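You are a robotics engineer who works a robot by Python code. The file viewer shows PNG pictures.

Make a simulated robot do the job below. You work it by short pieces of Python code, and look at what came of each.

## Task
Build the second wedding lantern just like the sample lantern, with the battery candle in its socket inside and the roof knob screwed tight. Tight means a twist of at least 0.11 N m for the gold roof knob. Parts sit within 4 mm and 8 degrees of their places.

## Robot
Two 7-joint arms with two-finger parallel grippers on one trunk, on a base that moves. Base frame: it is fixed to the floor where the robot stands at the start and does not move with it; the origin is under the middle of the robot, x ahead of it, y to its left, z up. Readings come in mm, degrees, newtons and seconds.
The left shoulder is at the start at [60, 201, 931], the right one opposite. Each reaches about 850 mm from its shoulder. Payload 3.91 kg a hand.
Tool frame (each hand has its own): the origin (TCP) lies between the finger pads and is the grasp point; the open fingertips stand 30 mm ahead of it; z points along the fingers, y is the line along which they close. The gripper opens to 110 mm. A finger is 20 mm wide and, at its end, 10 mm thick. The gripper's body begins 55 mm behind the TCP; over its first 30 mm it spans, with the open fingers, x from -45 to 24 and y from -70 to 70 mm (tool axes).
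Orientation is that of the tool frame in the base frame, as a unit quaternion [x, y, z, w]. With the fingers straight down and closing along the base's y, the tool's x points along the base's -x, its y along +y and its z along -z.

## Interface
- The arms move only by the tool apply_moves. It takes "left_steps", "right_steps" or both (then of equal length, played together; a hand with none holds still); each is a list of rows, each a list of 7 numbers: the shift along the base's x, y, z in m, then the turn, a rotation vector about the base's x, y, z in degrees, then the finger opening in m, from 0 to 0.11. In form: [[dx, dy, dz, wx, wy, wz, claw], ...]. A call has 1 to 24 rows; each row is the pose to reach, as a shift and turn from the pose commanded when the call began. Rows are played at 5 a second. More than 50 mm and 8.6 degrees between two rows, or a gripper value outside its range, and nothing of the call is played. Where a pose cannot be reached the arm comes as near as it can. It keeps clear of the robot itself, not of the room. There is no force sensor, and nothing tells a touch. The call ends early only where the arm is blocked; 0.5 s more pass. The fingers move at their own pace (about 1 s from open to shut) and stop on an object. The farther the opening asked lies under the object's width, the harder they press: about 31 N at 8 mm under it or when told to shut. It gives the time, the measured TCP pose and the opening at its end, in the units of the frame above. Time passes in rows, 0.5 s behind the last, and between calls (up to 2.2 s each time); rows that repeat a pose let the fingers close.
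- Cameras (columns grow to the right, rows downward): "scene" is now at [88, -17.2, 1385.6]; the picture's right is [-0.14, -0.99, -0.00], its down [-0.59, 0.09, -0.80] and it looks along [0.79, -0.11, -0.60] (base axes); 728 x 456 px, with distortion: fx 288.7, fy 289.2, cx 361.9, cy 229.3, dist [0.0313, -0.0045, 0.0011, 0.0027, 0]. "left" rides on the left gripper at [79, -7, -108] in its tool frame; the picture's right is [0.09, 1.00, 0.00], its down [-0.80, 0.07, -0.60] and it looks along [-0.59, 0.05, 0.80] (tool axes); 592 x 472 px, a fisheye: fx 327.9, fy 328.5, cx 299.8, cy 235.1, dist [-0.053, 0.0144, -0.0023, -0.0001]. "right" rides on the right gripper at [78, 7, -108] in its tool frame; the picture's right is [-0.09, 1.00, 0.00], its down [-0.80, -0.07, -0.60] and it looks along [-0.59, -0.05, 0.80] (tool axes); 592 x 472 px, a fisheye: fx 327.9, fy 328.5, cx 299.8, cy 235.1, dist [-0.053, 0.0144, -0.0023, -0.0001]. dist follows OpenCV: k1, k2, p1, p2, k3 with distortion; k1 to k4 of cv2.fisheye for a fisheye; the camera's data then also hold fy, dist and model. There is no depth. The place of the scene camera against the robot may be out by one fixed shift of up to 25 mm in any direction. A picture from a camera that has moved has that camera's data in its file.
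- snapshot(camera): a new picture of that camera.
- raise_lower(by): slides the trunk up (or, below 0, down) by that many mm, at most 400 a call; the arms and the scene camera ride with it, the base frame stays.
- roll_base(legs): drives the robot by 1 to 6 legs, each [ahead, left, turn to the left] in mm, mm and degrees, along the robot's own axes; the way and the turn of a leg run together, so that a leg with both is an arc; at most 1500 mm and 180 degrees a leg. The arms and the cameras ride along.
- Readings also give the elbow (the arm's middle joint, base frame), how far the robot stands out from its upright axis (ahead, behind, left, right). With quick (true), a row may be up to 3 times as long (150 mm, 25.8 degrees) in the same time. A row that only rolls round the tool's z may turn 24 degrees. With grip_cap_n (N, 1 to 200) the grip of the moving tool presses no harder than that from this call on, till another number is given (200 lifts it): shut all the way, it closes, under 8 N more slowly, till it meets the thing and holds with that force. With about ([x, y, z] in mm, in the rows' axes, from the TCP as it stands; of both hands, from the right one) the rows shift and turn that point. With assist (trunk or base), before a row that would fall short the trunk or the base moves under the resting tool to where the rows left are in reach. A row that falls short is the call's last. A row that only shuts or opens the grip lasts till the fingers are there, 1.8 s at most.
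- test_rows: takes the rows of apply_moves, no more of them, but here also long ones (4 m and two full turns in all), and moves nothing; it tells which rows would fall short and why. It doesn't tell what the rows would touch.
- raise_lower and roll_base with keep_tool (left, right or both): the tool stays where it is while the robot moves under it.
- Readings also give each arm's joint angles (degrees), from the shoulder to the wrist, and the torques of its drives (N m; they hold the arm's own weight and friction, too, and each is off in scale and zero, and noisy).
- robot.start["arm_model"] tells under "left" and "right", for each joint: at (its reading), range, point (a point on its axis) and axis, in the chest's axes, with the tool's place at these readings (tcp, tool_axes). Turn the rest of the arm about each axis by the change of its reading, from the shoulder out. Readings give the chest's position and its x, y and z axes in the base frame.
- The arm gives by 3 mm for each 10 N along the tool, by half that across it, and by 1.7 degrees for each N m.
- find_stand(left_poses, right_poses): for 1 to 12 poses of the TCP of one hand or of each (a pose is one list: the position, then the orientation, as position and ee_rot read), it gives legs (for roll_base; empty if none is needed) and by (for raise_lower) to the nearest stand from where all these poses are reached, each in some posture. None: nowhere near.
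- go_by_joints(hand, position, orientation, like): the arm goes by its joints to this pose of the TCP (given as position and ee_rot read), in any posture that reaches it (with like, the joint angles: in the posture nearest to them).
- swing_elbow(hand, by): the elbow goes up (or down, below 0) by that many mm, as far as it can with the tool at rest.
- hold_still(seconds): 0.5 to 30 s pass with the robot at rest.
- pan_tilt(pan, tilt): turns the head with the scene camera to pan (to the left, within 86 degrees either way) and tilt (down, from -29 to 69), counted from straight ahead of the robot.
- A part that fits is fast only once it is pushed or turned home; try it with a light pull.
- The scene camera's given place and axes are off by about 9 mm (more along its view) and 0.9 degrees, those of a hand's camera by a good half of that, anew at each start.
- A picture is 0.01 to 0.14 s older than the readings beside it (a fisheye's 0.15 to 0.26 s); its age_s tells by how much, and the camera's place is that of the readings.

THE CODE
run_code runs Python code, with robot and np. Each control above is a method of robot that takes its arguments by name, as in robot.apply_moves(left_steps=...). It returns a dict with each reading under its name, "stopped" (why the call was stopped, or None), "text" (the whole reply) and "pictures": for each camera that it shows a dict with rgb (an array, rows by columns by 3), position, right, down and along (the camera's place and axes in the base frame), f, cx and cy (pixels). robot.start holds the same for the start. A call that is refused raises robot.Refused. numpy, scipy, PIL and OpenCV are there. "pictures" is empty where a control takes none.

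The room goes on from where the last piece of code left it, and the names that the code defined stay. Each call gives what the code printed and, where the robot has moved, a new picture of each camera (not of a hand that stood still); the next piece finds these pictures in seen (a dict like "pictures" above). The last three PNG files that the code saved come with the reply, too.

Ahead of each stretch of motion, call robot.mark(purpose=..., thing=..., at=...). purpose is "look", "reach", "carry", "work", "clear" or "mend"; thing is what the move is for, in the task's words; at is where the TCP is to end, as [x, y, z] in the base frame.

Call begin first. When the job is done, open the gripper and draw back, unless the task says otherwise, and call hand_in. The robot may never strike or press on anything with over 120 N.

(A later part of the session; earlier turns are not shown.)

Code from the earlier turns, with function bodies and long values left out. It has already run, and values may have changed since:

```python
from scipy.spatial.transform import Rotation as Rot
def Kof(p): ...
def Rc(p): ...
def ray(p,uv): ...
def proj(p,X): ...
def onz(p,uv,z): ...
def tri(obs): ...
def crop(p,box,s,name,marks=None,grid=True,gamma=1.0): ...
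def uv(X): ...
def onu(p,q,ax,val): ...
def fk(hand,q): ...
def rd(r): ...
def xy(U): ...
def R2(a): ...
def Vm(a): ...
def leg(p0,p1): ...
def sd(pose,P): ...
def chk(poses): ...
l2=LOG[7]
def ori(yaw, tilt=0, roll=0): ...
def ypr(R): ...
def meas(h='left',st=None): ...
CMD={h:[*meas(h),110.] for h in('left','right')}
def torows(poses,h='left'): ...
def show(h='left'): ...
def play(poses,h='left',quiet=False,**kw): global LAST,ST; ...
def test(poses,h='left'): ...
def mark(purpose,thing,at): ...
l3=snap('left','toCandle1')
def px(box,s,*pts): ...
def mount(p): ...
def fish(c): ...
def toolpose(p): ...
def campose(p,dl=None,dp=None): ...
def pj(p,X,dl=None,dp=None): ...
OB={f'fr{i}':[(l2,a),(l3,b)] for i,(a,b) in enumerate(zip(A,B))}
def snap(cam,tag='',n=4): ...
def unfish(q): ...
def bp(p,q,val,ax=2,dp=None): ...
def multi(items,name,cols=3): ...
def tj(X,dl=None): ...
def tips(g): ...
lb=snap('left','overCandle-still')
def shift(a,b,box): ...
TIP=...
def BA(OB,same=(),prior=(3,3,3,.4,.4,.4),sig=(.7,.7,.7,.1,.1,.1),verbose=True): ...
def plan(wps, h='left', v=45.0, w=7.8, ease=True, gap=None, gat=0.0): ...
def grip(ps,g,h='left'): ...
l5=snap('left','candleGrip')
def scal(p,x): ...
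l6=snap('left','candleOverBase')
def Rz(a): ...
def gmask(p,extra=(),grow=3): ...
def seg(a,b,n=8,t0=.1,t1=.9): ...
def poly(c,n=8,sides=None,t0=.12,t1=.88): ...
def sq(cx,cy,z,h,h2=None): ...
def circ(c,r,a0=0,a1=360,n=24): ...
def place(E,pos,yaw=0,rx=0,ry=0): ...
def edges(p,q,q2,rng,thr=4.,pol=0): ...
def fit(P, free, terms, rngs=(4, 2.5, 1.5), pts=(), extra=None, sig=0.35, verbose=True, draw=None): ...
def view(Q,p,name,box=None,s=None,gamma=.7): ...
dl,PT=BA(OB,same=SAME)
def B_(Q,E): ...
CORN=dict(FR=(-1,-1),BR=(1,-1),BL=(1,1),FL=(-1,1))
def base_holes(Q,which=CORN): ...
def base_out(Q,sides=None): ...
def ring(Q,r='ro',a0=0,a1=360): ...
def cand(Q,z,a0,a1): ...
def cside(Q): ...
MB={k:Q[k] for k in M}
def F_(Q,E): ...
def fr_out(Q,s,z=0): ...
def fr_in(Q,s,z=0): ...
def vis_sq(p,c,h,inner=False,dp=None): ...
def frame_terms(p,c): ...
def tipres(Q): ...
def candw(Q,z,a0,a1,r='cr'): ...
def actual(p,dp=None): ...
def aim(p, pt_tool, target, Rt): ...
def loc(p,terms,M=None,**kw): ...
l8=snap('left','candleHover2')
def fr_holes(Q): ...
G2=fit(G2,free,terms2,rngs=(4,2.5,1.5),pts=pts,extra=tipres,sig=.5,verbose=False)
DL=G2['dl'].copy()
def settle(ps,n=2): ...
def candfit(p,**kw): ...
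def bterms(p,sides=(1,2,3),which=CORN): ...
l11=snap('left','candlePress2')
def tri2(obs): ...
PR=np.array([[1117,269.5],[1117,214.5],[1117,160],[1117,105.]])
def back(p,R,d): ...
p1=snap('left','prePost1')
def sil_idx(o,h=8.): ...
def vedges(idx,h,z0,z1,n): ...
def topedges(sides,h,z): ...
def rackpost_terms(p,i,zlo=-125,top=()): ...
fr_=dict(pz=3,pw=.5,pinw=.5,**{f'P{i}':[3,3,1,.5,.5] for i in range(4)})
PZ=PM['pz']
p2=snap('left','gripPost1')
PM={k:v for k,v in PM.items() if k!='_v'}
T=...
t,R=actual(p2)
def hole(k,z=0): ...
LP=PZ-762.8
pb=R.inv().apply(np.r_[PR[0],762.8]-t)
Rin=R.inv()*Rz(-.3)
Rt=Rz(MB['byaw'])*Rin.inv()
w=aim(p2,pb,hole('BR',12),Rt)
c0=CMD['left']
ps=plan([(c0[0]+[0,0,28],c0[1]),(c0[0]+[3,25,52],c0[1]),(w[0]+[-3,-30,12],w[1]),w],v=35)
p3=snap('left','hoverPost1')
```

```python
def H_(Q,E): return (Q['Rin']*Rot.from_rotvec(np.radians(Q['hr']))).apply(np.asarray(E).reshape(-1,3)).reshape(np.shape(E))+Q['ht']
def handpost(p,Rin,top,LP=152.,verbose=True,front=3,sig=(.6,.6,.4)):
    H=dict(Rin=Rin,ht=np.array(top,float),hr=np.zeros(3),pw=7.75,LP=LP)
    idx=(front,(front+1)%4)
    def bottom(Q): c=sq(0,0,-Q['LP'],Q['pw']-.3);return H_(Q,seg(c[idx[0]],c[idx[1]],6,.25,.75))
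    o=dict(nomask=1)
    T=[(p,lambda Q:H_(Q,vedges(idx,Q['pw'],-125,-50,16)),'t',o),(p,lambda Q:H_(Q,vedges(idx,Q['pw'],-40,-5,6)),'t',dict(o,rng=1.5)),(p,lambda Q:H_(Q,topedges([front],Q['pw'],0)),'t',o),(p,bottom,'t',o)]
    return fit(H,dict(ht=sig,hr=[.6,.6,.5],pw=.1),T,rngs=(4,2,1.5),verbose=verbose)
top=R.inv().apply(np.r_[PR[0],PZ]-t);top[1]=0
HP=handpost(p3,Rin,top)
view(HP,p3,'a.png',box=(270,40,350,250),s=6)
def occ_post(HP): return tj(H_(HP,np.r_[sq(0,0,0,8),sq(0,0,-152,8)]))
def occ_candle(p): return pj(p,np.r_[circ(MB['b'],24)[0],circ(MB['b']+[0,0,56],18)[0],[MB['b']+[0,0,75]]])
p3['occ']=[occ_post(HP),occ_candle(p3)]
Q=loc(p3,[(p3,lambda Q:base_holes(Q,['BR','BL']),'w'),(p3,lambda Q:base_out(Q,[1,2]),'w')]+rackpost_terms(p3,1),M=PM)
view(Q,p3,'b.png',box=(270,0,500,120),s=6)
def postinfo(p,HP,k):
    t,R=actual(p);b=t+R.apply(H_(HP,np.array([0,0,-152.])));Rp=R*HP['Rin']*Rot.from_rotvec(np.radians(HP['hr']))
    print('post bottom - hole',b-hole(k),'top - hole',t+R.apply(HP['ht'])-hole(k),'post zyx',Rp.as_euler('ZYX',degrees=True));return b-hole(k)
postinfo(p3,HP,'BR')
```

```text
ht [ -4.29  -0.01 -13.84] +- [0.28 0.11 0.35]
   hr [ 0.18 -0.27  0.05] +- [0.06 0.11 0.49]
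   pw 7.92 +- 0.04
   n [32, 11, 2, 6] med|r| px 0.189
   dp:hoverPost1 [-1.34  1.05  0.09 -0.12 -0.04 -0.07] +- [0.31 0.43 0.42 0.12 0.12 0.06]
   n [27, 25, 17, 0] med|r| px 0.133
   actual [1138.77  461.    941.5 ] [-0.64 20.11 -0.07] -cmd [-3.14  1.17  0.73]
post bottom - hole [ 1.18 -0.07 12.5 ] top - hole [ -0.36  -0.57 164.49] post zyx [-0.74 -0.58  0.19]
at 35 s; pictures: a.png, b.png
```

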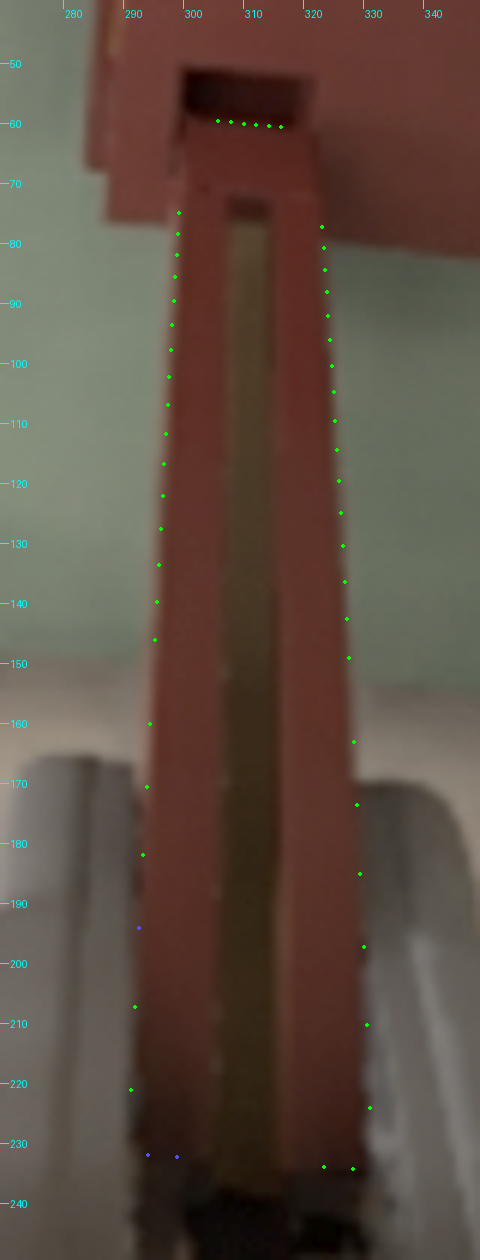

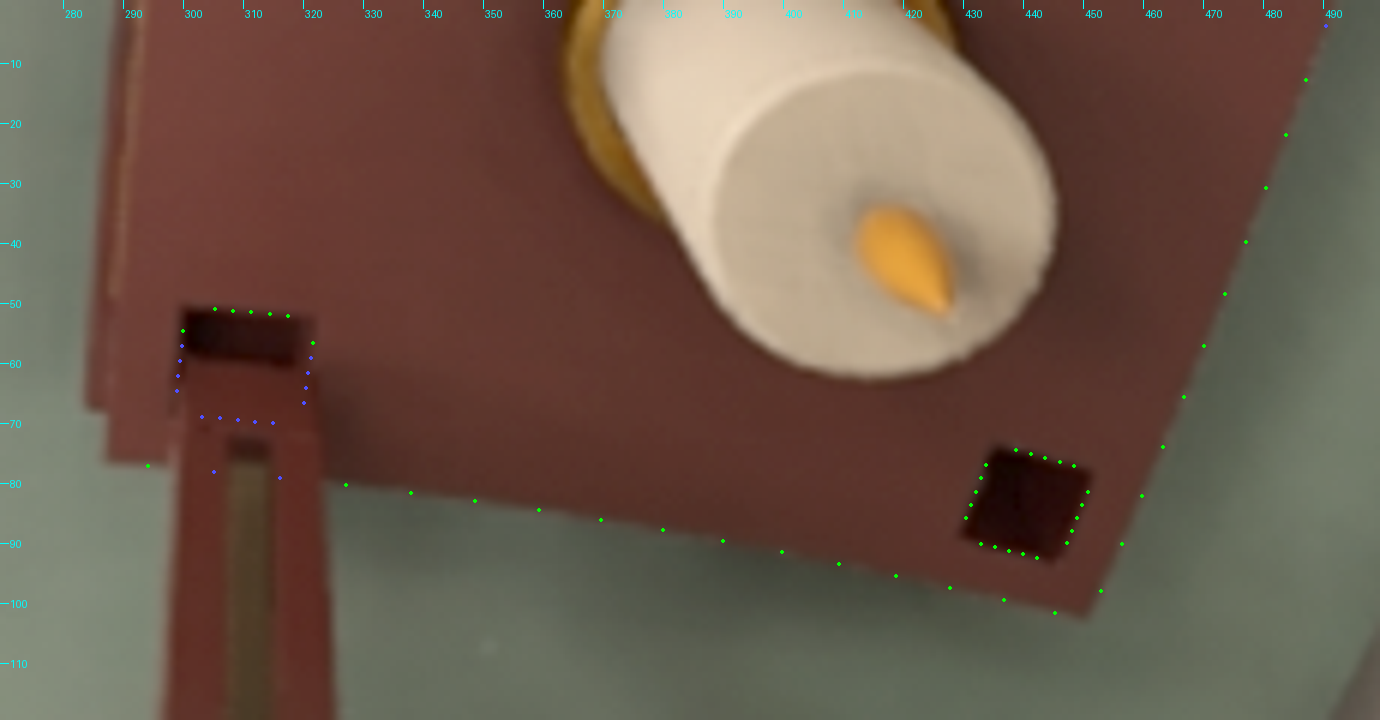

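```python
def enh(p,box,s,name,marks=None,hi=None):
    a=p['rgb'].astype(float);sub=a[box[1]:box[3],box[0]:box[2]];lo=np.percentile(sub,.5);hi=hi or np.percentile(sub,97)
    crop(np.clip((a-lo)/(hi-lo)*255,0,255).astype(np.uint8),box,s,name,marks=marks)
enh(p3,(288,42,334,88),22,'a.png',marks=tj(H_(HP,np.r_[sq(0,0,-152,8)[[0,3]],sq(0,0,-132,8)[[0,3]]])),hi=120)
```

```text
at 35 s; pictures: a.png
```

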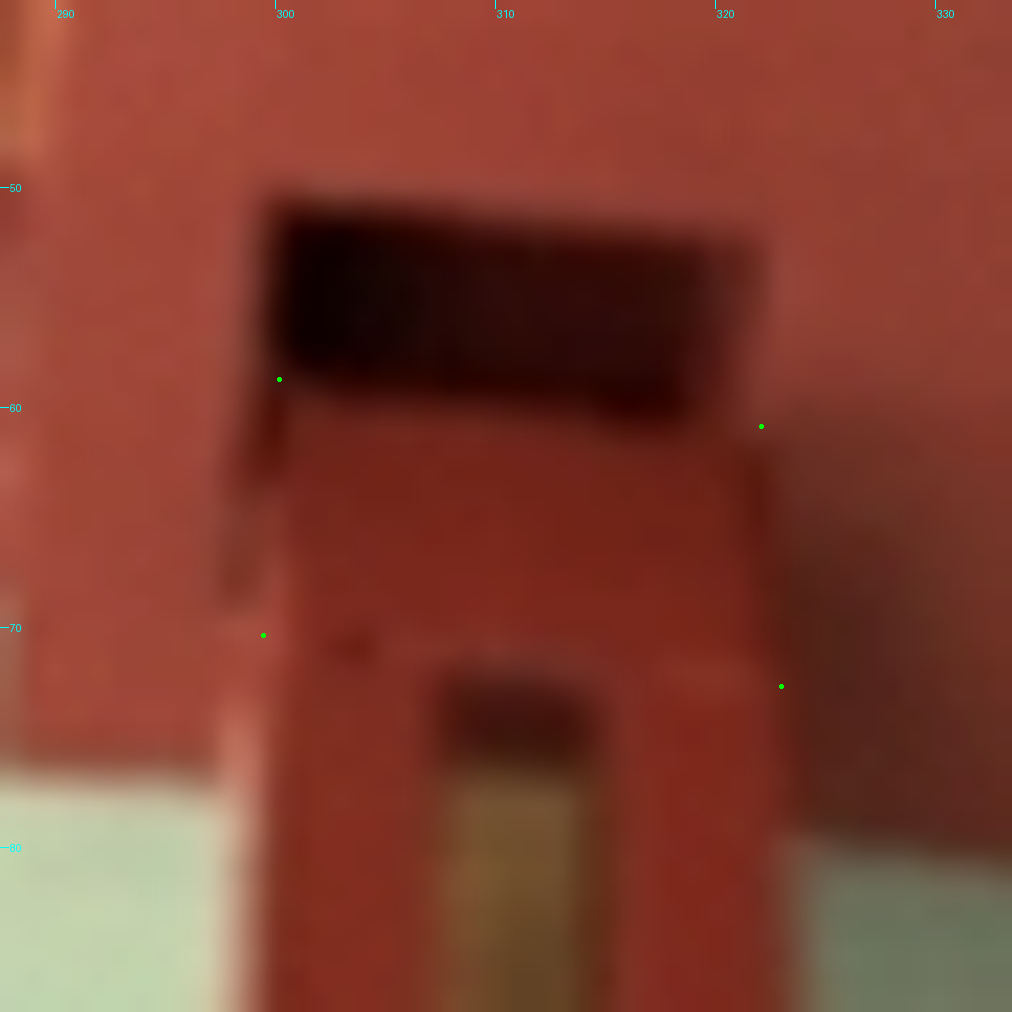

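```python
def post_aim(p,HP,k,z,d=(0,0),rot=0):
    Rp=HP['Rin']*Rot.from_rotvec(np.radians(HP['hr']))
    return aim(p,H_(HP,np.array([0,0,-152.])),hole(k,z)+[d[0],d[1],0],Rz(MB['byaw']+rot)*Rp.inv())
HPa=dict(HP);HPa['hr']=HP['hr']*[1,.5,1]
mark('work','corner post',post_aim(p3,HPa,'BR',-20)[0])
ps=[(*post_aim(p3,HPa,'BR',z),0.) for z in (6,2,0,-2,-4)]
play(settle(ps))
p4=snap('left','startPost1');p4['occ']=[occ_post(HP),occ_candle(p4)]
Q=loc(p4,[(p4,lambda Q:base_holes(Q,['BL']),'w'),(p4,lambda Q:base_out(Q,[1,2]),'w')]+rackpost_terms(p4,1),M=PM)
postinfo(p4,HPa,'BR');enh(p4,(288,42,334,88),16,'a.png',hi=120)
```

```text
t=36.4 tcp [1140.12  460.72  925.9 ] ypr [-0.46 19.67 -0.2 ] gap 15.2 | meas-cmd [-2.04  0.37  1.62] [-0.13 -0.14  0.02]
   q [48.8, 49.2, 0.3, 49.4, -7.7, 47.7, -17.6] tq [-3.05, -19.89, 1.61, -5.14, 0.07, -0.36, -0.04] elbow [ 788.26  397.03 1242.7 ] chest z 1101.4 stopped None
   dp:startPost1 [-1.03  0.33  1.16 -0.01  0.02 -0.01] +- [0.28 0.51 0.51 0.13 0.12 0.07]
   n [20, 26, 13, 0] med|r| px 0.104
   actual [1139.03  461.64  925.96] [-0.57 19.65 -0.32] -cmd [-3.13  1.3   1.68]
post bottom - hole [-0.04 -0.01 -3.05] top - hole [  0.02   0.14 148.95] post zyx [-0.66  0.02 -0.06]
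at 36 s; pictures: scene, left, a.png
```

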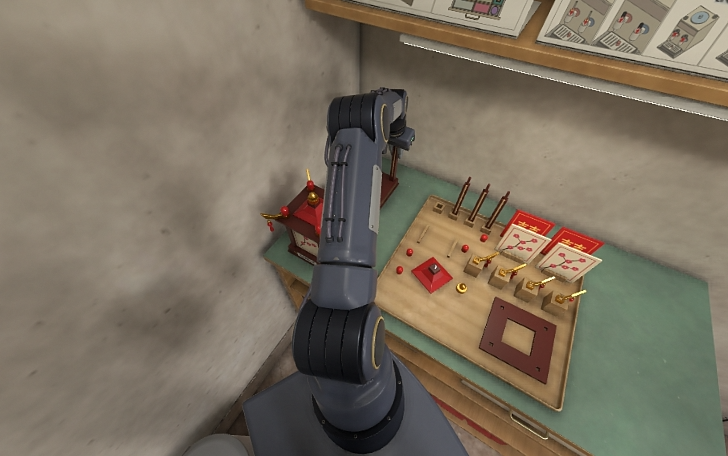

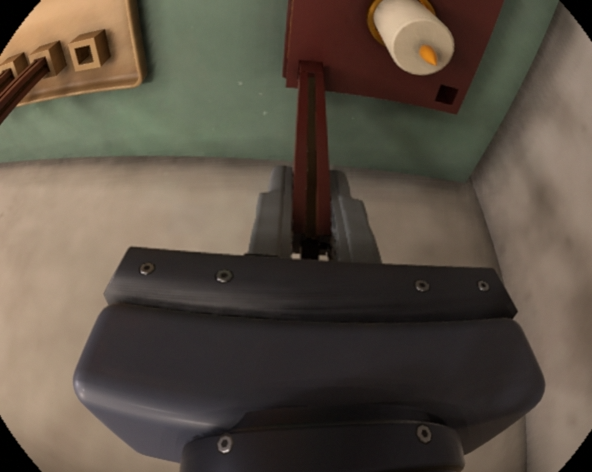

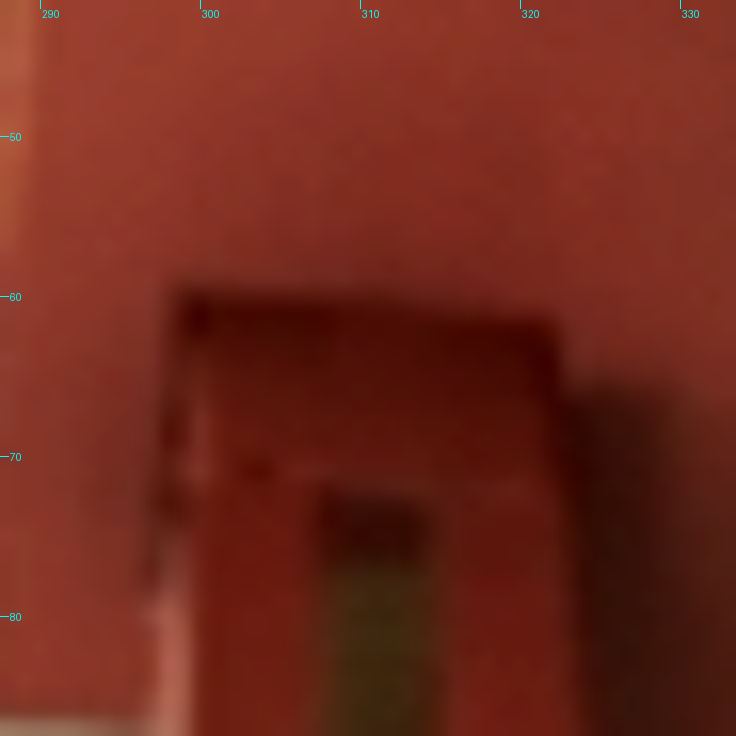

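```python
ps=[(*post_aim(p4,HPa,'BR',z),0.) for z in (-7,-12,-17,-21,-25)]
play(settle(ps))
p5=snap('left','pressPost1');p5['occ']=[occ_post(HP),occ_candle(p5)]
Q=loc(p5,[(p5,lambda Q:base_holes(Q,['BL']),'w'),(p5,lambda Q:base_out(Q,[1,2]),'w')]+rackpost_terms(p5,1),M=PM)
postinfo(p5,HPa,'BR');enh(p5,(288,42,334,88),16,'a.png',hi=120);print('slip',shift(p3,p5,(298,222,326,250)))
```

```text
t=37.9 tcp [1141.83  461.31  906.5 ] ypr [-0.41 19.59  0.13] gap 15.2 | meas-cmd [-0.32  1.09  4.17] [ 0.15 -0.05  0.15]
   q [48.8, 51.2, -0.1, 49.0, -8.0, 46.2, -17.4] tq [-3.1, -15.68, 0.96, -3.53, -0.05, -0.09, 0.01] elbow [ 795.97  397.83 1232.1 ] chest z 1100.7 stopped None
   dp:pressPost1 [-0.71  0.87  0.82 -0.02 -0.03  0.06] +- [0.26 0.49 0.48 0.12 0.11 0.07]
   n [20, 27, 9, 0] med|r| px 0.12
   actual [1139.43  460.57  907.99] [-0.46 19.44  0.11] -cmd [-2.71  0.35  5.66]
post bottom - hole [ -0.12  -0.04 -21.01] top - hole [  0.47  -1.05 130.99] post zyx [-0.56  0.23  0.38]
slip [0.55 0.12]
at 38 s; pictures: scene, left, a.png
```

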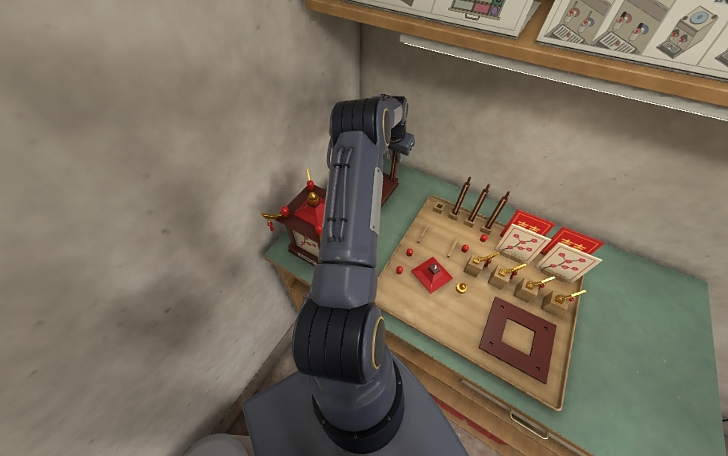

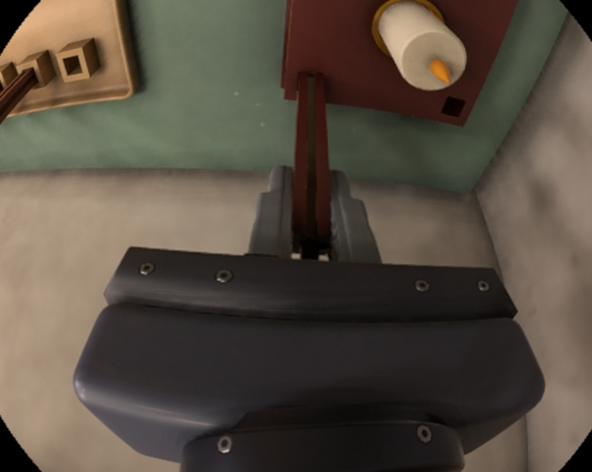

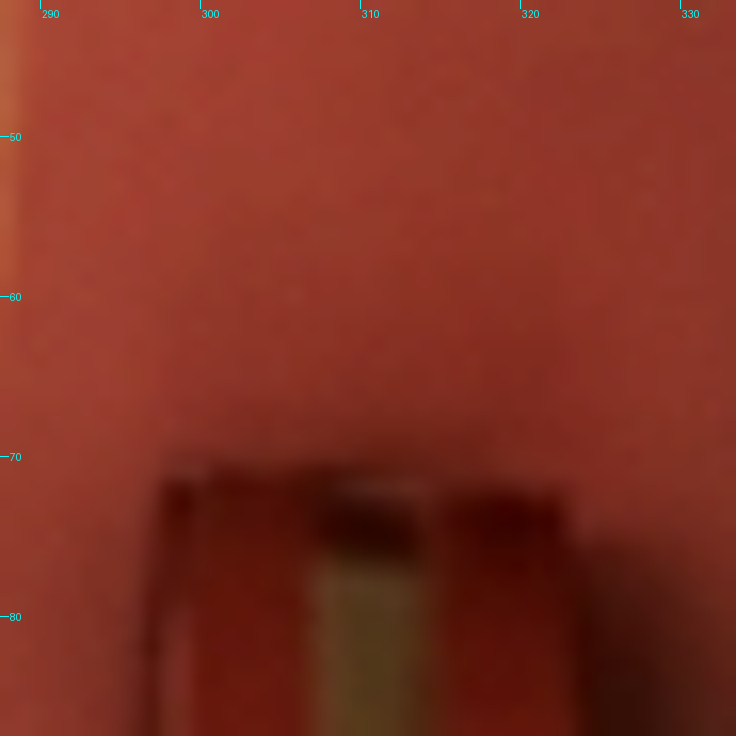

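```python
play(settle([(*post_aim(p4,HPa,'BR',z),0.) for z in (-29,)],1))
play(settle([(*post_aim(p4,HPa,'BR',z),0.) for z in (-22,-17.5)]))
p6=snap('left','pullPost1');p6['occ']=[occ_post(HP),occ_candle(p6)]
Q=loc(p6,[(p6,lambda Q:base_holes(Q,['BL']),'w'),(p6,lambda Q:base_out(Q,[1,2]),'w')]+rackpost_terms(p6,1),M=PM)
postinfo(p6,HPa,'BR');enh(p6,(288,42,334,88),16,'a.png',hi=120);print('slip',shift(p3,p6,(298,222,326,250)))
print('base vs rack shift',shift(p5,p6,(380,20,475,130)),shift(p5,p6,(45,30,140,105)))
```

```text
t=38.4 tcp [1141.75  461.49  906.4 ] ypr [-0.41 19.59  0.13] gap 15.2 | meas-cmd [-0.4   1.27  8.07] [ 0.15 -0.05  0.15]
   q [48.9, 51.4, -0.1, 48.8, -7.9, 46.2, -17.5] tq [-2.11, -12.82, 0.48, -1.39, -0.23, -0.06, 0.01] elbow [ 797.77  396.14 1232.1 ] chest z 1102.3 stopped None
t=39.3 tcp [1140.35  461.16  908.8 ] ypr [-0.42 19.84  0.07] gap 15.2 | meas-cmd [-1.8   0.94 -1.03] [ 0.08 -0.3   0.14]
   q [48.8, 50.4, -0.1, 50.0, -7.9, 45.7, -17.5] tq [-3.35, -19.2, 1.3, -5.34, -0.03, 0.14, -0.02] elbow [ 794.04  397.69 1236.1 ] chest z 1101.4 stopped None
   dp:pullPost1 [-1.85  0.5  -0.56 -0.02  0.09  0.07] +- [0.27 0.49 0.48 0.12 0.12 0.07]
   n [20, 27, 9, 0] med|r| px 0.13
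   actual [1138.89  460.65  910.01] [-0.49 19.64  0.09] -cmd [-3.25  0.43  0.18]
post bottom - hole [ -0.18  -0.02 -19.  ] top - hole [ -0.12  -0.96 133.  ] post zyx [-0.58  0.03  0.35]
slip [0.73 0.09]
base vs rack shift [-1.23 -1.26] [ 0.98 -0.9 ]
at 39 s; pictures: scene, a.png
```

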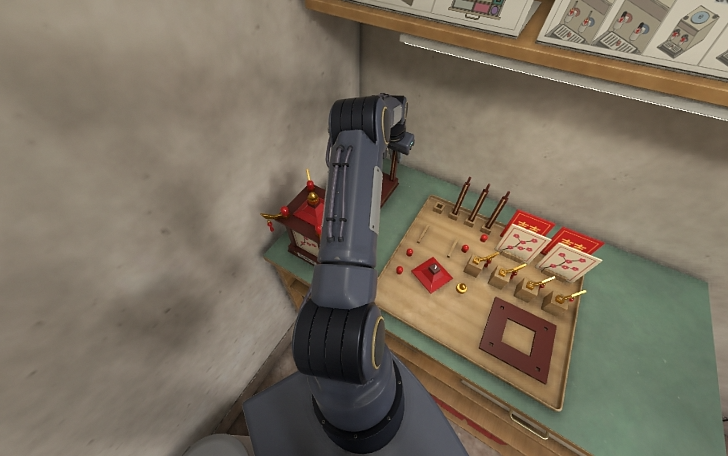

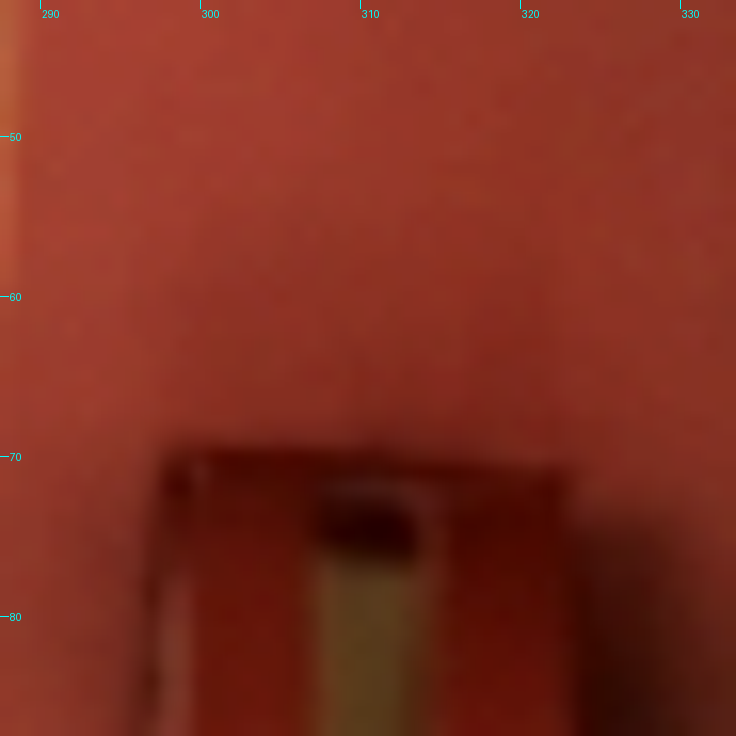

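```python
a=px((470,100),5,(110,592),(313,133));b=px((430,60),4,(313,290),(118,720))
print(bp(l3,a,791.5,dp=l3['dp']),bp(l6,b,791.5,dp=l6['dp']))
def S_(Q,E): return place(E,np.r_[Q['s'],791.5],Q['syaw'])
def sedge(sides,h,z,n=16,t0=.05,t1=.95): return lambda Q:S_(Q,poly(sq(0,0,Q[z]+0 if isinstance(z,str) else z,Q[h]),n,sides,t0,t1))
SM=dict(s=np.array([792.5,533.5]),syaw=0.,hb=71.8,fo=78.,zu=131.,zf=137.)
for p in(l3,l6,l5,l8): 
    E=S_(SM,np.r_[poly(sq(0,0,0,71.8),12,None,0,1)[0],poly(sq(0,0,131,78),12,None,0,1)[0],poly(sq(0,0,137,78),12,None,0,1)[0]]);p['_m']=pj(p,E,None,p['dp'])
multi([(l3,(470,100,592,330),4,l3['_m']),(l6,(440,110,592,370),4,l6['_m']),(l5,(450,270,592,472),4,l5['_m'])],'a.png')
```

```text
[[863.64 461.92 791.5 ]
 [720.28 462.64 791.5 ]] [[863.71 461.94 791.5 ]
 [864.82 602.74 791.5 ]]
at 39 s; pictures: a.png
```

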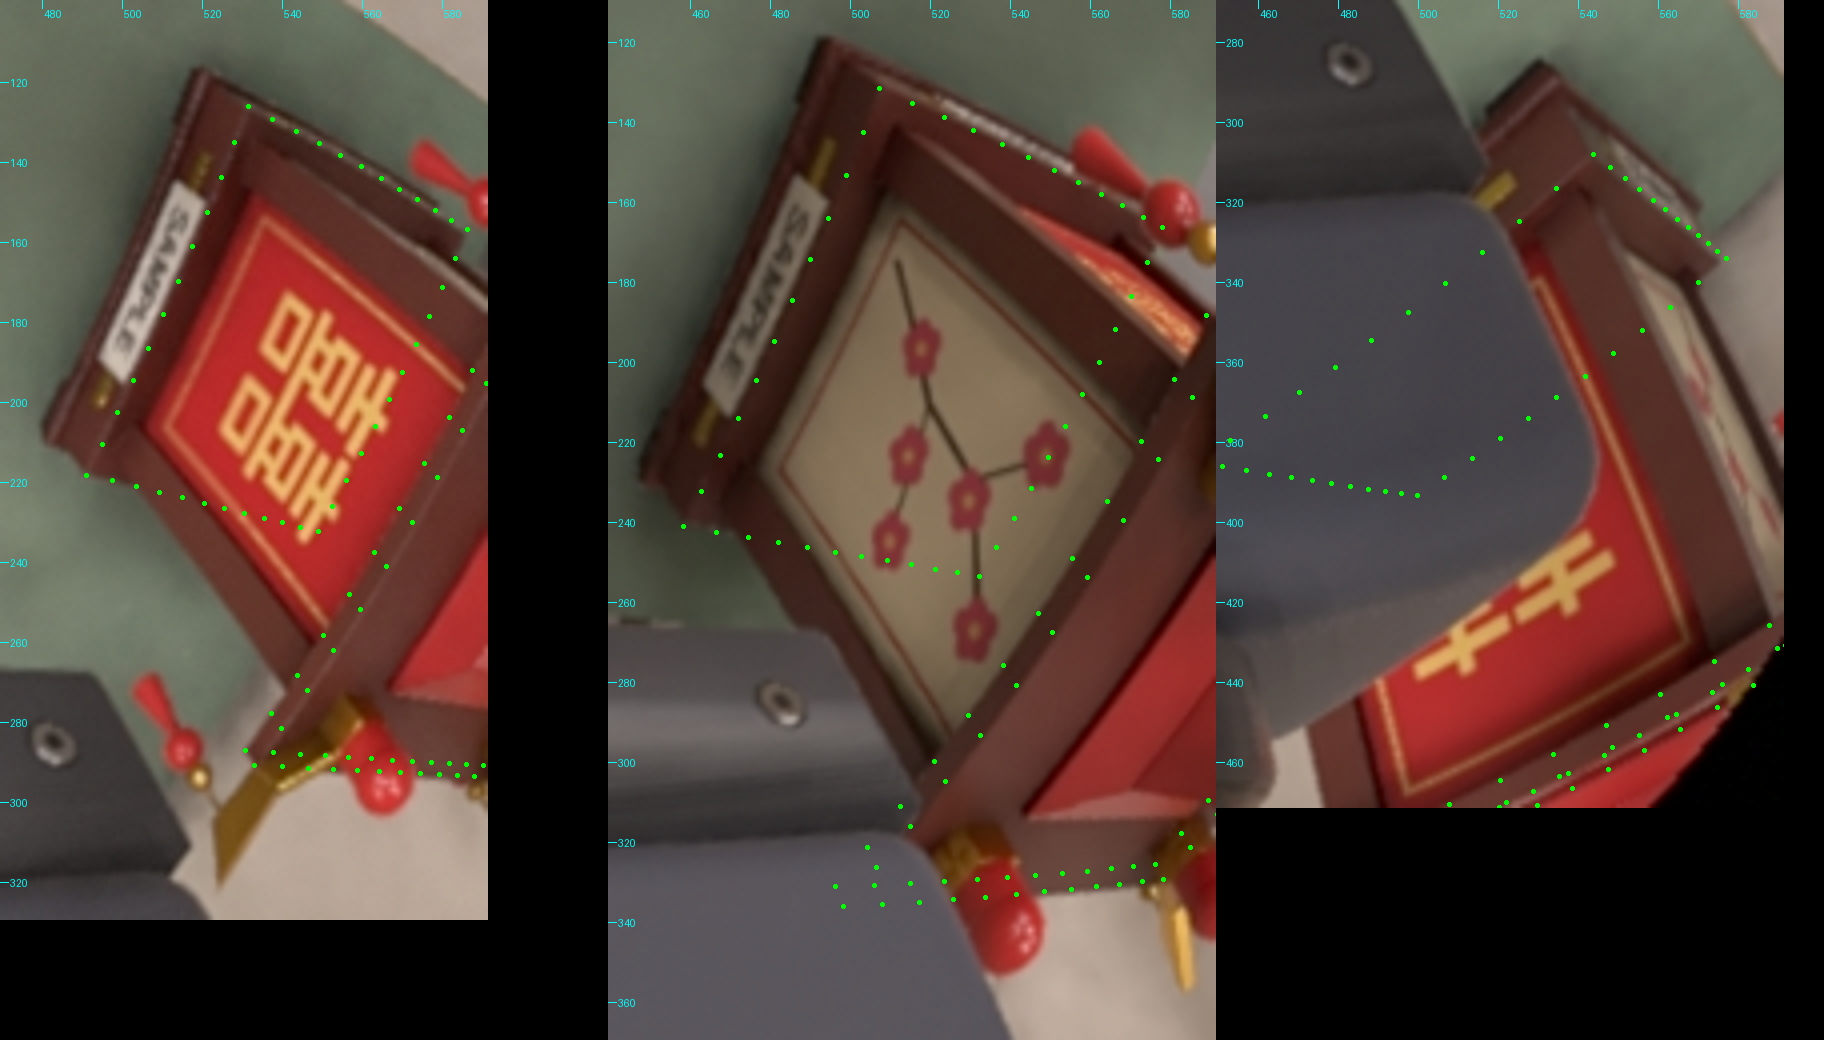

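```python
SEAT=-21.
w=post_aim(p4,HPa,'BR',-22.5)
mark('clear','corner post',back(w[0],w[1],70))
play([(*w,0.),(*w,40.)],quiet=True)
R2_=ori(-90.5,25);g2=np.r_[PR[1],PZ-13]
ps=plan([(back(w[0],w[1],72),ori(-3,20)),((1102,385,990),ori(-42,22)),((1115,275,982),ori(-84,25)),(back(g2,R2_,60)+[2.5,-1,-1],R2_)]);test(ps)
mark('reach','corner post',g2)
play(settle(ps))
p7=snap('left','prePost2')
```

```text
14 rows: every row is in reach
t=43.8 tcp [1115.21  239.77  955.6 ] ypr [-90.27  24.96   0.01] gap 40.5 | meas-cmd [-2.85  0.65  0.48] [ 0.04 -0.01  0.23]
   q [43.2, 55.5, 25.4, 42.6, -13.5, 74.5, -89.0] tq [-4.75, -20.08, 3.59, -3.66, 0.51, -0.1, 0.1] elbow [ 817.26  366.66 1216.6 ] chest z 1101.3 stopped None
at 44 s; pictures: scene, left
```

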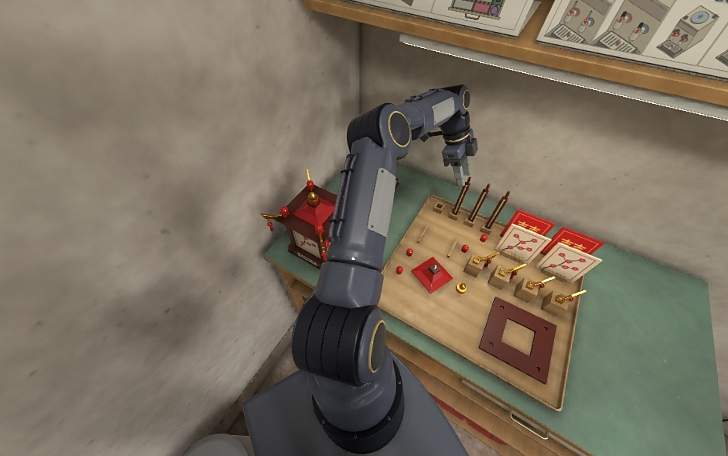

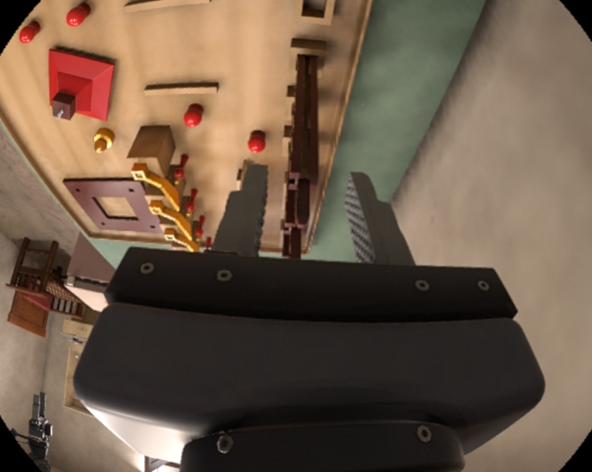

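```python
p7['dp']=np.zeros(6)
GF={k:G2[k] for k in('f','fyaw','fo','fi','ft','fp','fh')}
def Rf_(Q,E): return place(E,Q['r'],Q['ryaw'])
def roof_out(Q,s=None,z=0): return Rf_(Q,poly(sq(0,0,z,Q['rh']),10,s))
rc=np.mean([PT[f'rf{i}'] for i in range(4)],0);print(rc,np.degrees(np.arctan2(*(PT['rf1']-PT['rf0'])[1::-1])))
RM=dict(r=rc,ryaw=-26.,rh=42.7)
RM=fit(RM,dict(r=3,ryaw=3,rh=2),[(p,roof_out,'w') for p in(l2,l3)],rngs=(3,2,1.5));RM.pop('_v')
Q=fit({**PM,**GF,**RM,'dp:prePost2':np.zeros(6)},{'dp:prePost2':[1.2,1.2,1.2,.12,.12,.12],'P1':[1,.4,.5,.3,.3]},[(p7,lambda Q:fr_out(Q,[0,3]),'w'),(p7,lambda Q:roof_out(Q,[1,2]),'w')]+rackpost_terms(p7,1)[:1],rngs=(4,2,1.5))
p7['dp']=Q['dp:prePost2'];print(actual(p7)[0]-p7['cmd'][0])
view(Q,p7,'a.png',box=(10,0,350,270),s=4.5)
```

```text
[869.77 193.56 769.77] -25.608543004493633
   r [869.9  193.51 769.88] +- [0.17 0.1  0.45]
   ryaw -25.83 +- 0.16
   rh 43.16 +- 0.08
   n [40, 40] med|r| px 0.136
   dp:prePost2 [ 0.09 -4.62 -1.09  0.39 -0.03 -0.  ] +- [0.48 0.44 0.79 0.08 0.09 0.07]
   P1 [1114.21  214.31    0.16   -0.71   -0.35] +- [0.49 0.39 0.41 0.29 0.13]
   n [28, 20, 29] med|r| px 0.197
[-1.85 -3.41 -0.09]
at 44 s; pictures: a.png
```

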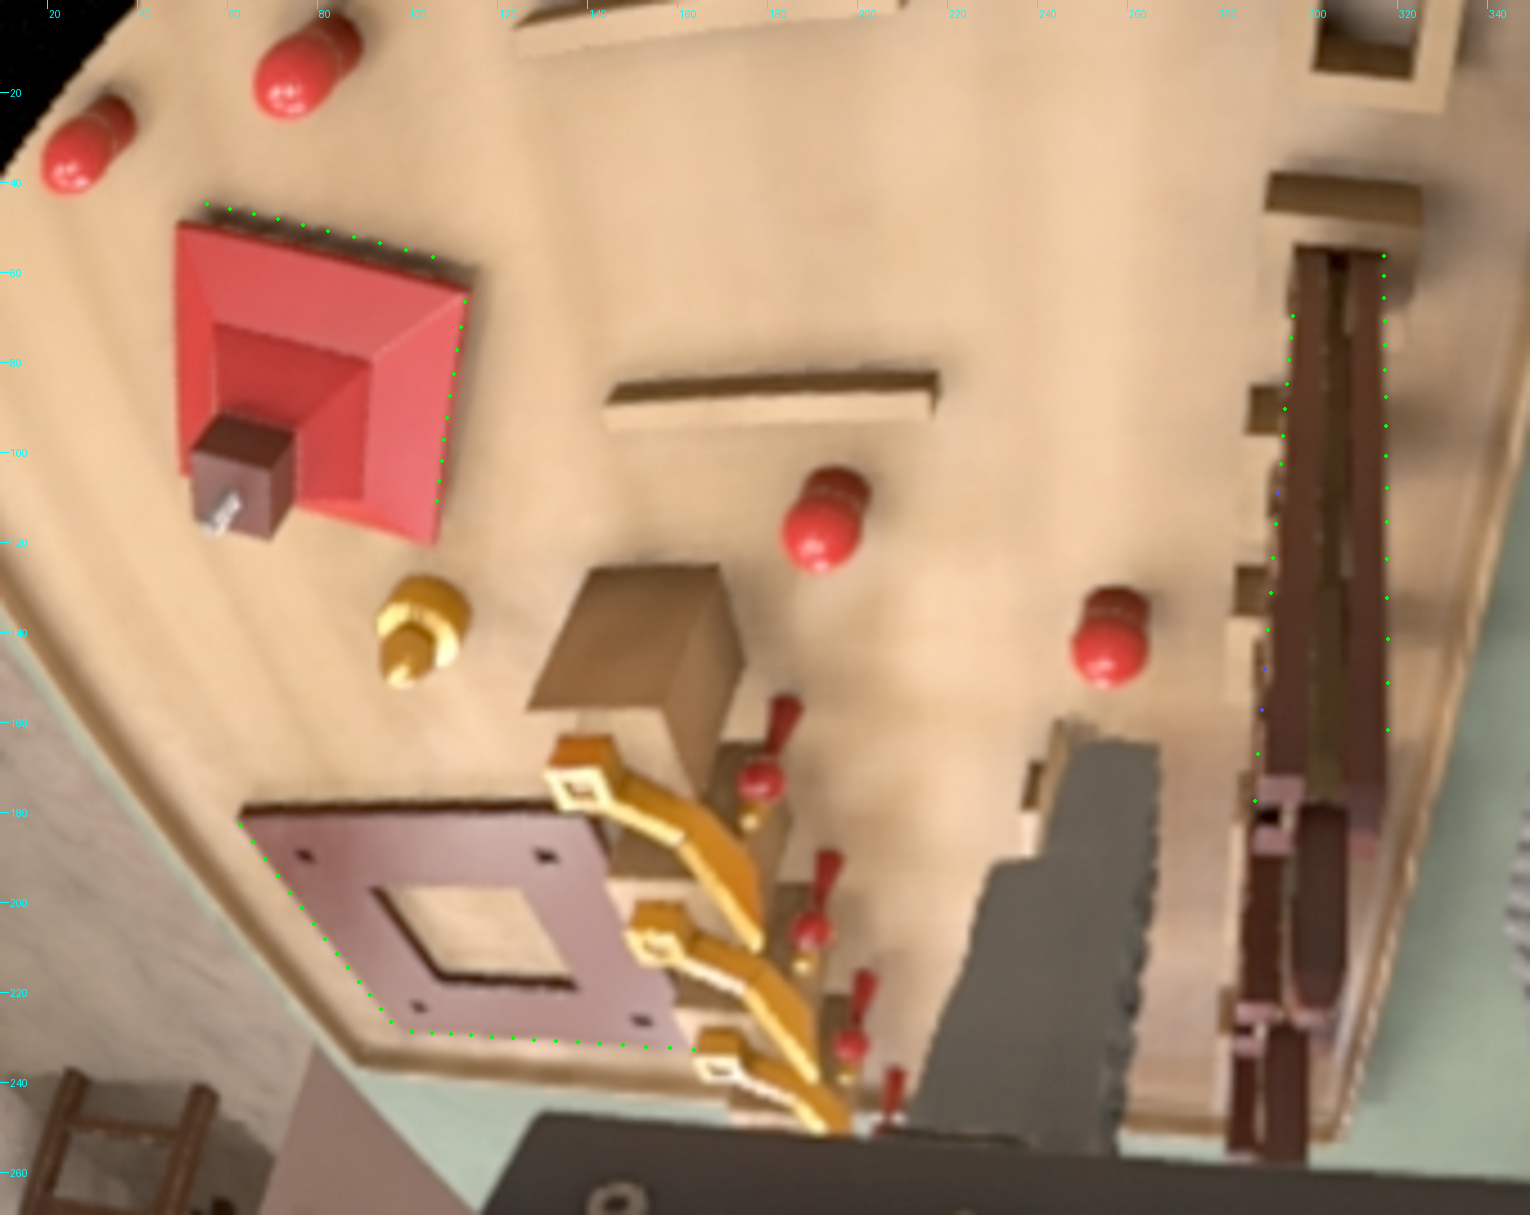

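```python
p7['dp']=np.zeros(6)
Q=fit({**PM,**GF,**RM,'dp:prePost2':np.zeros(6)},{'dp:prePost2':[1.2,1.2,1.2,.12,.12,.12],'P1':[1,.4,.5,.3,.3]},[(p7,lambda Q:fr_out(Q,[0,3]),'w'),(p7,lambda Q:fr_in(Q,[1,2]),'w',dict(rng=2)),(p7,lambda Q:roof_out(Q,[1]),'w')]+rackpost_terms(p7,1,top=(2,))[::2],rngs=(3,2,1.5),
  pts=[(p7,lambda Q:Rf_(Q,np.array([Q['rh'],Q['rh'],0])),'w',px((10,0),4.5,(471,292))[0],.7),(p7,lambda Q:Rf_(Q,np.array([-Q['rh'],Q['rh'],0])),'w',px((10,0),4.5,(178,222))[0],.7)])
p7['dp']=Q['dp:prePost2'];print(actual(p7)[0]-p7['cmd'][0])
view(Q,p7,'a.png',box=(10,0,350,270),s=4.5)
PR[1]=Q['P1'][:2]
```

```text
dp:prePost2 [ 2.6   1.74 -1.17  0.   -0.08 -0.07] +- [0.51 0.61 0.52 0.06 0.08 0.06]
   P1 [1117.35  214.66   -0.57   -0.59   -0.22] +- [0.53 0.37 0.39 0.29 0.11]
   n [28, 15, 10, 28, 4] med|r| px 0.177
[ 0.66  2.95 -0.17]
at 44 s; pictures: a.png
```

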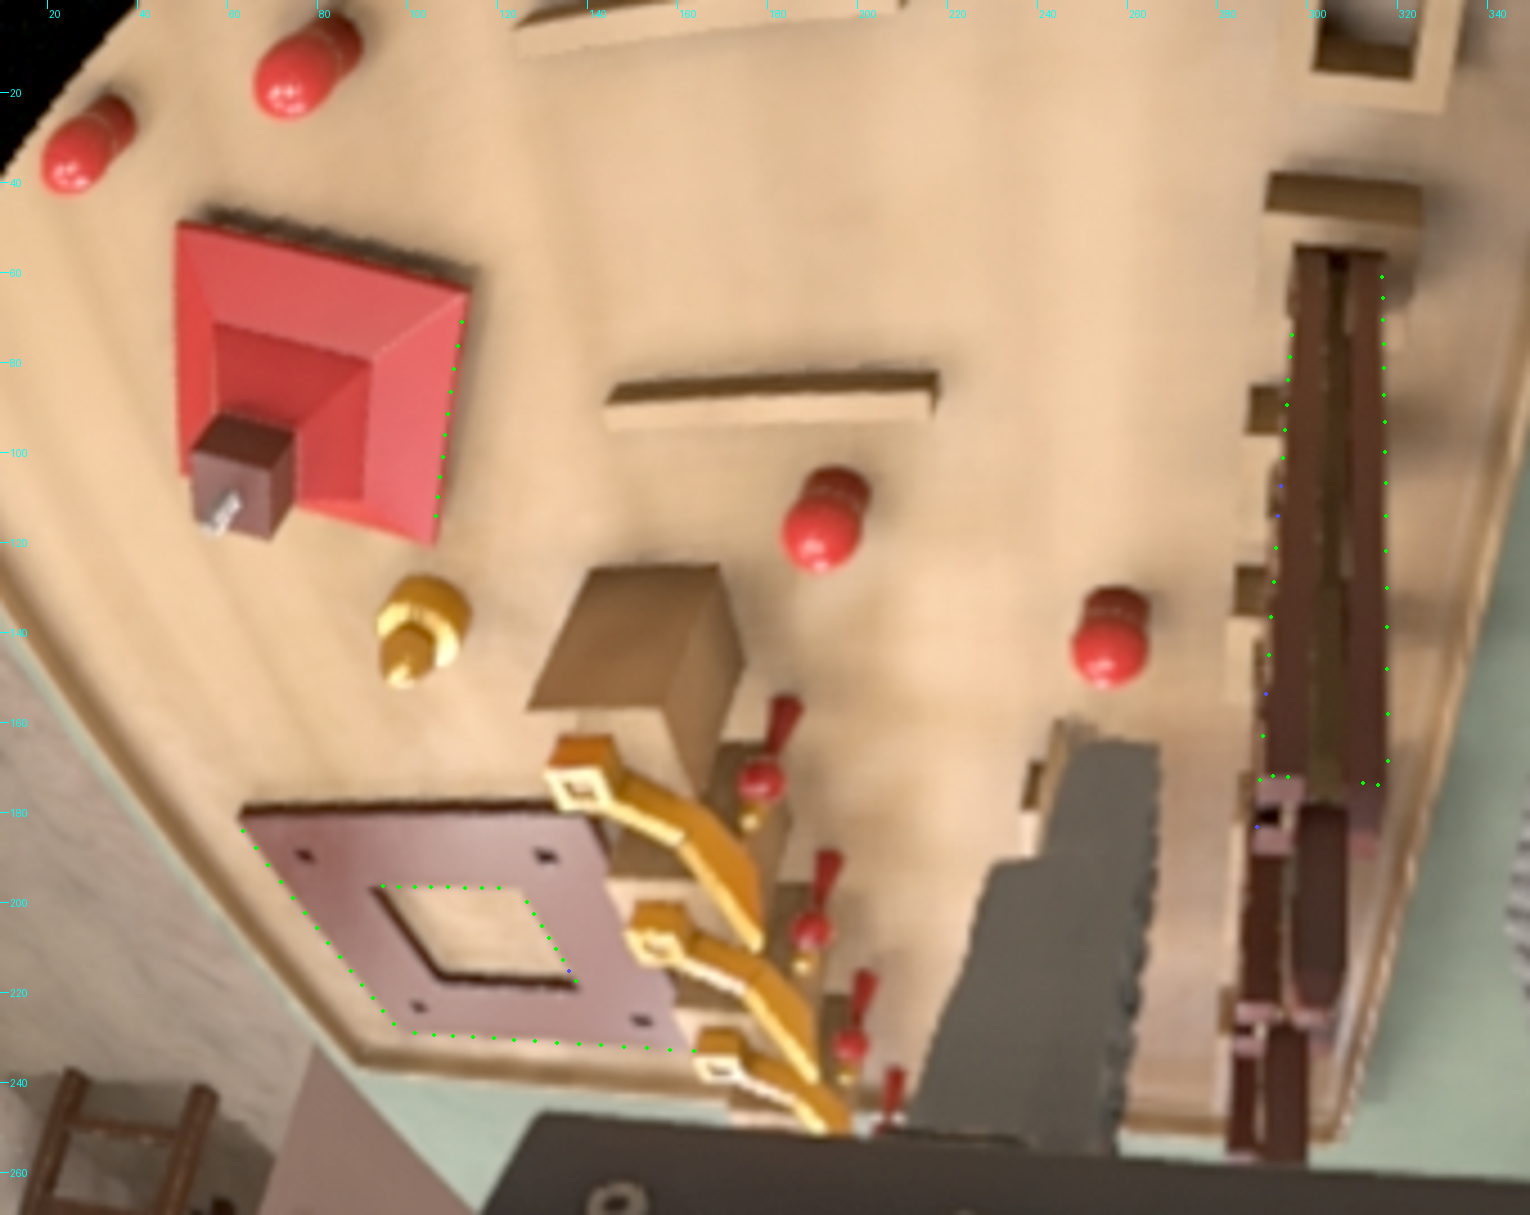

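```python
def tipres(Q):
    return ((tj([(a*Q['tw'],b*(g+Q['tg'])/2,Q['tz']) for g,a,b,q in TIP],Q['dl'])-[q for g,a,b,q in TIP])/np.array([[.3,.3] if a>0 else [.3,1.] for g,a,b,q in TIP])).ravel()
K7=lambda *a:px((10,0),4.5,*a)
OB2={n:list(OB[n]) for n in OB if n[:2] in('fl','rf','be','bl')}
for n,q in zip(('rf2','rf3','rf1'),K7((471,292),(178,222),(437,546))): OB2[n]=OB2[n]+[(p7,q)]
OB2['b1a']=[(l2,px((190,0),5,(745,634))[0]),(p7,K7((663,709))[0])]
OB2['b1b']=[(l2,px((190,0),5,(695,511))[0]),(p7,K7((526,708))[0]),(l3,px((210,45),5,(98,931))[0])]
OB2['b1c']=[(l2,px((190,0),5,(675,472))[0]),(p7,K7((590,568))[0]),(l3,px((210,45),5,(130,820))[0])]
GG={**{k:v for k,v in PM.items()},**GF,'dl':DL.copy(),'tw':9.3,'tz':30.,'tg':0.}
fr2=dict(b=3,byaw=2,hp=.05,hh=.5,hb=1,dl=[2,2,2,.3,.3,.3],f=3,fyaw=2,fo=1,fi=1,ft=1,tw=1,tz=.5,tg=.7,pz=3,pw=.5,pinw=.5,**{f'P{i}':[3,3,1,.4,.4] for i in range(4)})
for n in OB2: GG[n]=tri2(OB2[n])[0];fr2[n]=10
IM=[l2,l3,lb,l5,l6,l8,l11,p1,p2,p3,p5,p7]
for p in IM: GG['dp:'+p['tag']]=np.zeros(6);fr2['dp:'+p['tag']]=[.8,.8,.8,.12,.12,.12]
fr2['dp:'+l6['tag']]=[3,3,1,.15,.15,.6];fr2['dp:'+l3['tag']]=[2,2,2,.15,.15,.5]
o=dict(rng=2.5)
TT=sum([frame_terms(p,GF['f']) for p in(l2,l3,lb,l5)],[])+[(p7,lambda Q:fr_out(Q,[0,3]),'w'),(p7,lambda Q:fr_in(Q,[1,2]),'w'),(p7,lambda Q:fr_out(Q,[2],-Q['ft'])[:,5:],'w')]
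TT+=bterms(l6)+bterms(l8)+bterms(l11)+bterms(l2,(1,2))+bterms(p1,(1,),['FR','BR','BL'])+bterms(p2,(1,),['FR','BR'])+bterms(p3,(1,2),['BR','BL'])+bterms(p5,(1,2),['BL'])
TT+=rackpost_terms(p1,0,top=(1,3))+rackpost_terms(p1,1,top=(3,))+rackpost_terms(p1,2)+rackpost_terms(p1,3)+rackpost_terms(l2,0)+rackpost_terms(l2,3)+rackpost_terms(lb,3,-30)+rackpost_terms(l5,3,-60)+rackpost_terms(l5,2,-50)+rackpost_terms(p2,1,top=(3,))+rackpost_terms(p2,2)+rackpost_terms(p2,3)+rackpost_terms(p3,1)+rackpost_terms(p7,1,top=(2,))[::2]
pts2=[(p,lambda Q,n=n:Q[n],'w',q,.5) for n in OB2 for p,q in OB2[n]]
pts2+=[(p7,lambda Q:np.r_[Q['P1'][:2],Q['pz']]+[-7.8,7.8,0],'w',K7((1258,776))[0],.5)]
import time;t0=time.time()
GG=fit(GG,fr2,TT,rngs=(4,1.5),pts=pts2,extra=tipres,sig=.5,verbose=False);print(time.time()-t0)
for k in ['b','byaw','hp','hh','hb','dl','f','fo','fi','ft','tz','tg','pz','pw','P0','P1','P2','P3','b1a','b1b','b1c']+[k for k in GG if k[:3]=='dp:']: print(k,np.round(GG[k],2))
view(GG,p7,'a.png',box=(10,0,350,270),s=4.5)
```

```text
33.897911071777344
b [1084.6   516.54  791.99]
byaw -0.89
hp 54.99
hh 8.29
hb 71.66
dl [ -0.23  -5.09 -11.64  -0.54  -0.07   0.09]
f [819.52 -62.08 770.2 ]
fo 77.97
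fi 35.04
ft 6.37
tz 29.9
tg 0.81
pz 915.16
pw 7.69
P0 [1116.82  269.15   -0.45    0.11   -0.22]
P1 [1115.63  213.94   -0.65   -0.34   -0.38]
P2 [1114.62  159.23    0.74    0.02    0.07]
P3 [1114.1   104.2    -1.83   -0.1    -0.07]
b1a [967.69 115.74 813.67]
b1b [929.63 117.26 813.68]
b1c [929.34 117.09 764.08]
dp:prePost1 [ 0.2   0.74  1.    0.03 -0.02 -0.04]
dp:stand [-0.16 -2.06 -0.11  0.07  0.05 -0.17]
dp:toCandle1 [ 0.92 -0.48 -0.07 -0.03 -0.07  0.11]
dp:overCandle-still [-0.2   1.18 -0.63  0.07  0.03  0.05]
dp:candleGrip [ 0.04 -0.01  0.62 -0.09 -0.01  0.13]
dp:candleOverBase [ 0.19  1.09 -1.03 -0.04  0.08  0.13]
dp:candleHover2 [ 0.32 -0.52  1.18  0.01  0.06  0.01]
dp:candlePress2 [-0.77 -0.06 -0.49  0.11  0.    0.03]
dp:gripPost1 [-0.41 -0.27 -0.91 -0.09  0.09 -0.04]
dp:hoverPost1 [-0.37  0.01 -0.08 -0.07 -0.01 -0.1 ]
dp:pressPost1 [ 0.32  0.13  0.36  0.01 -0.05  0.03]
dp:prePost2 [ 0.99  1.13 -0.53  0.03 -0.09  0.04]
at 44 s; pictures: a.png
```

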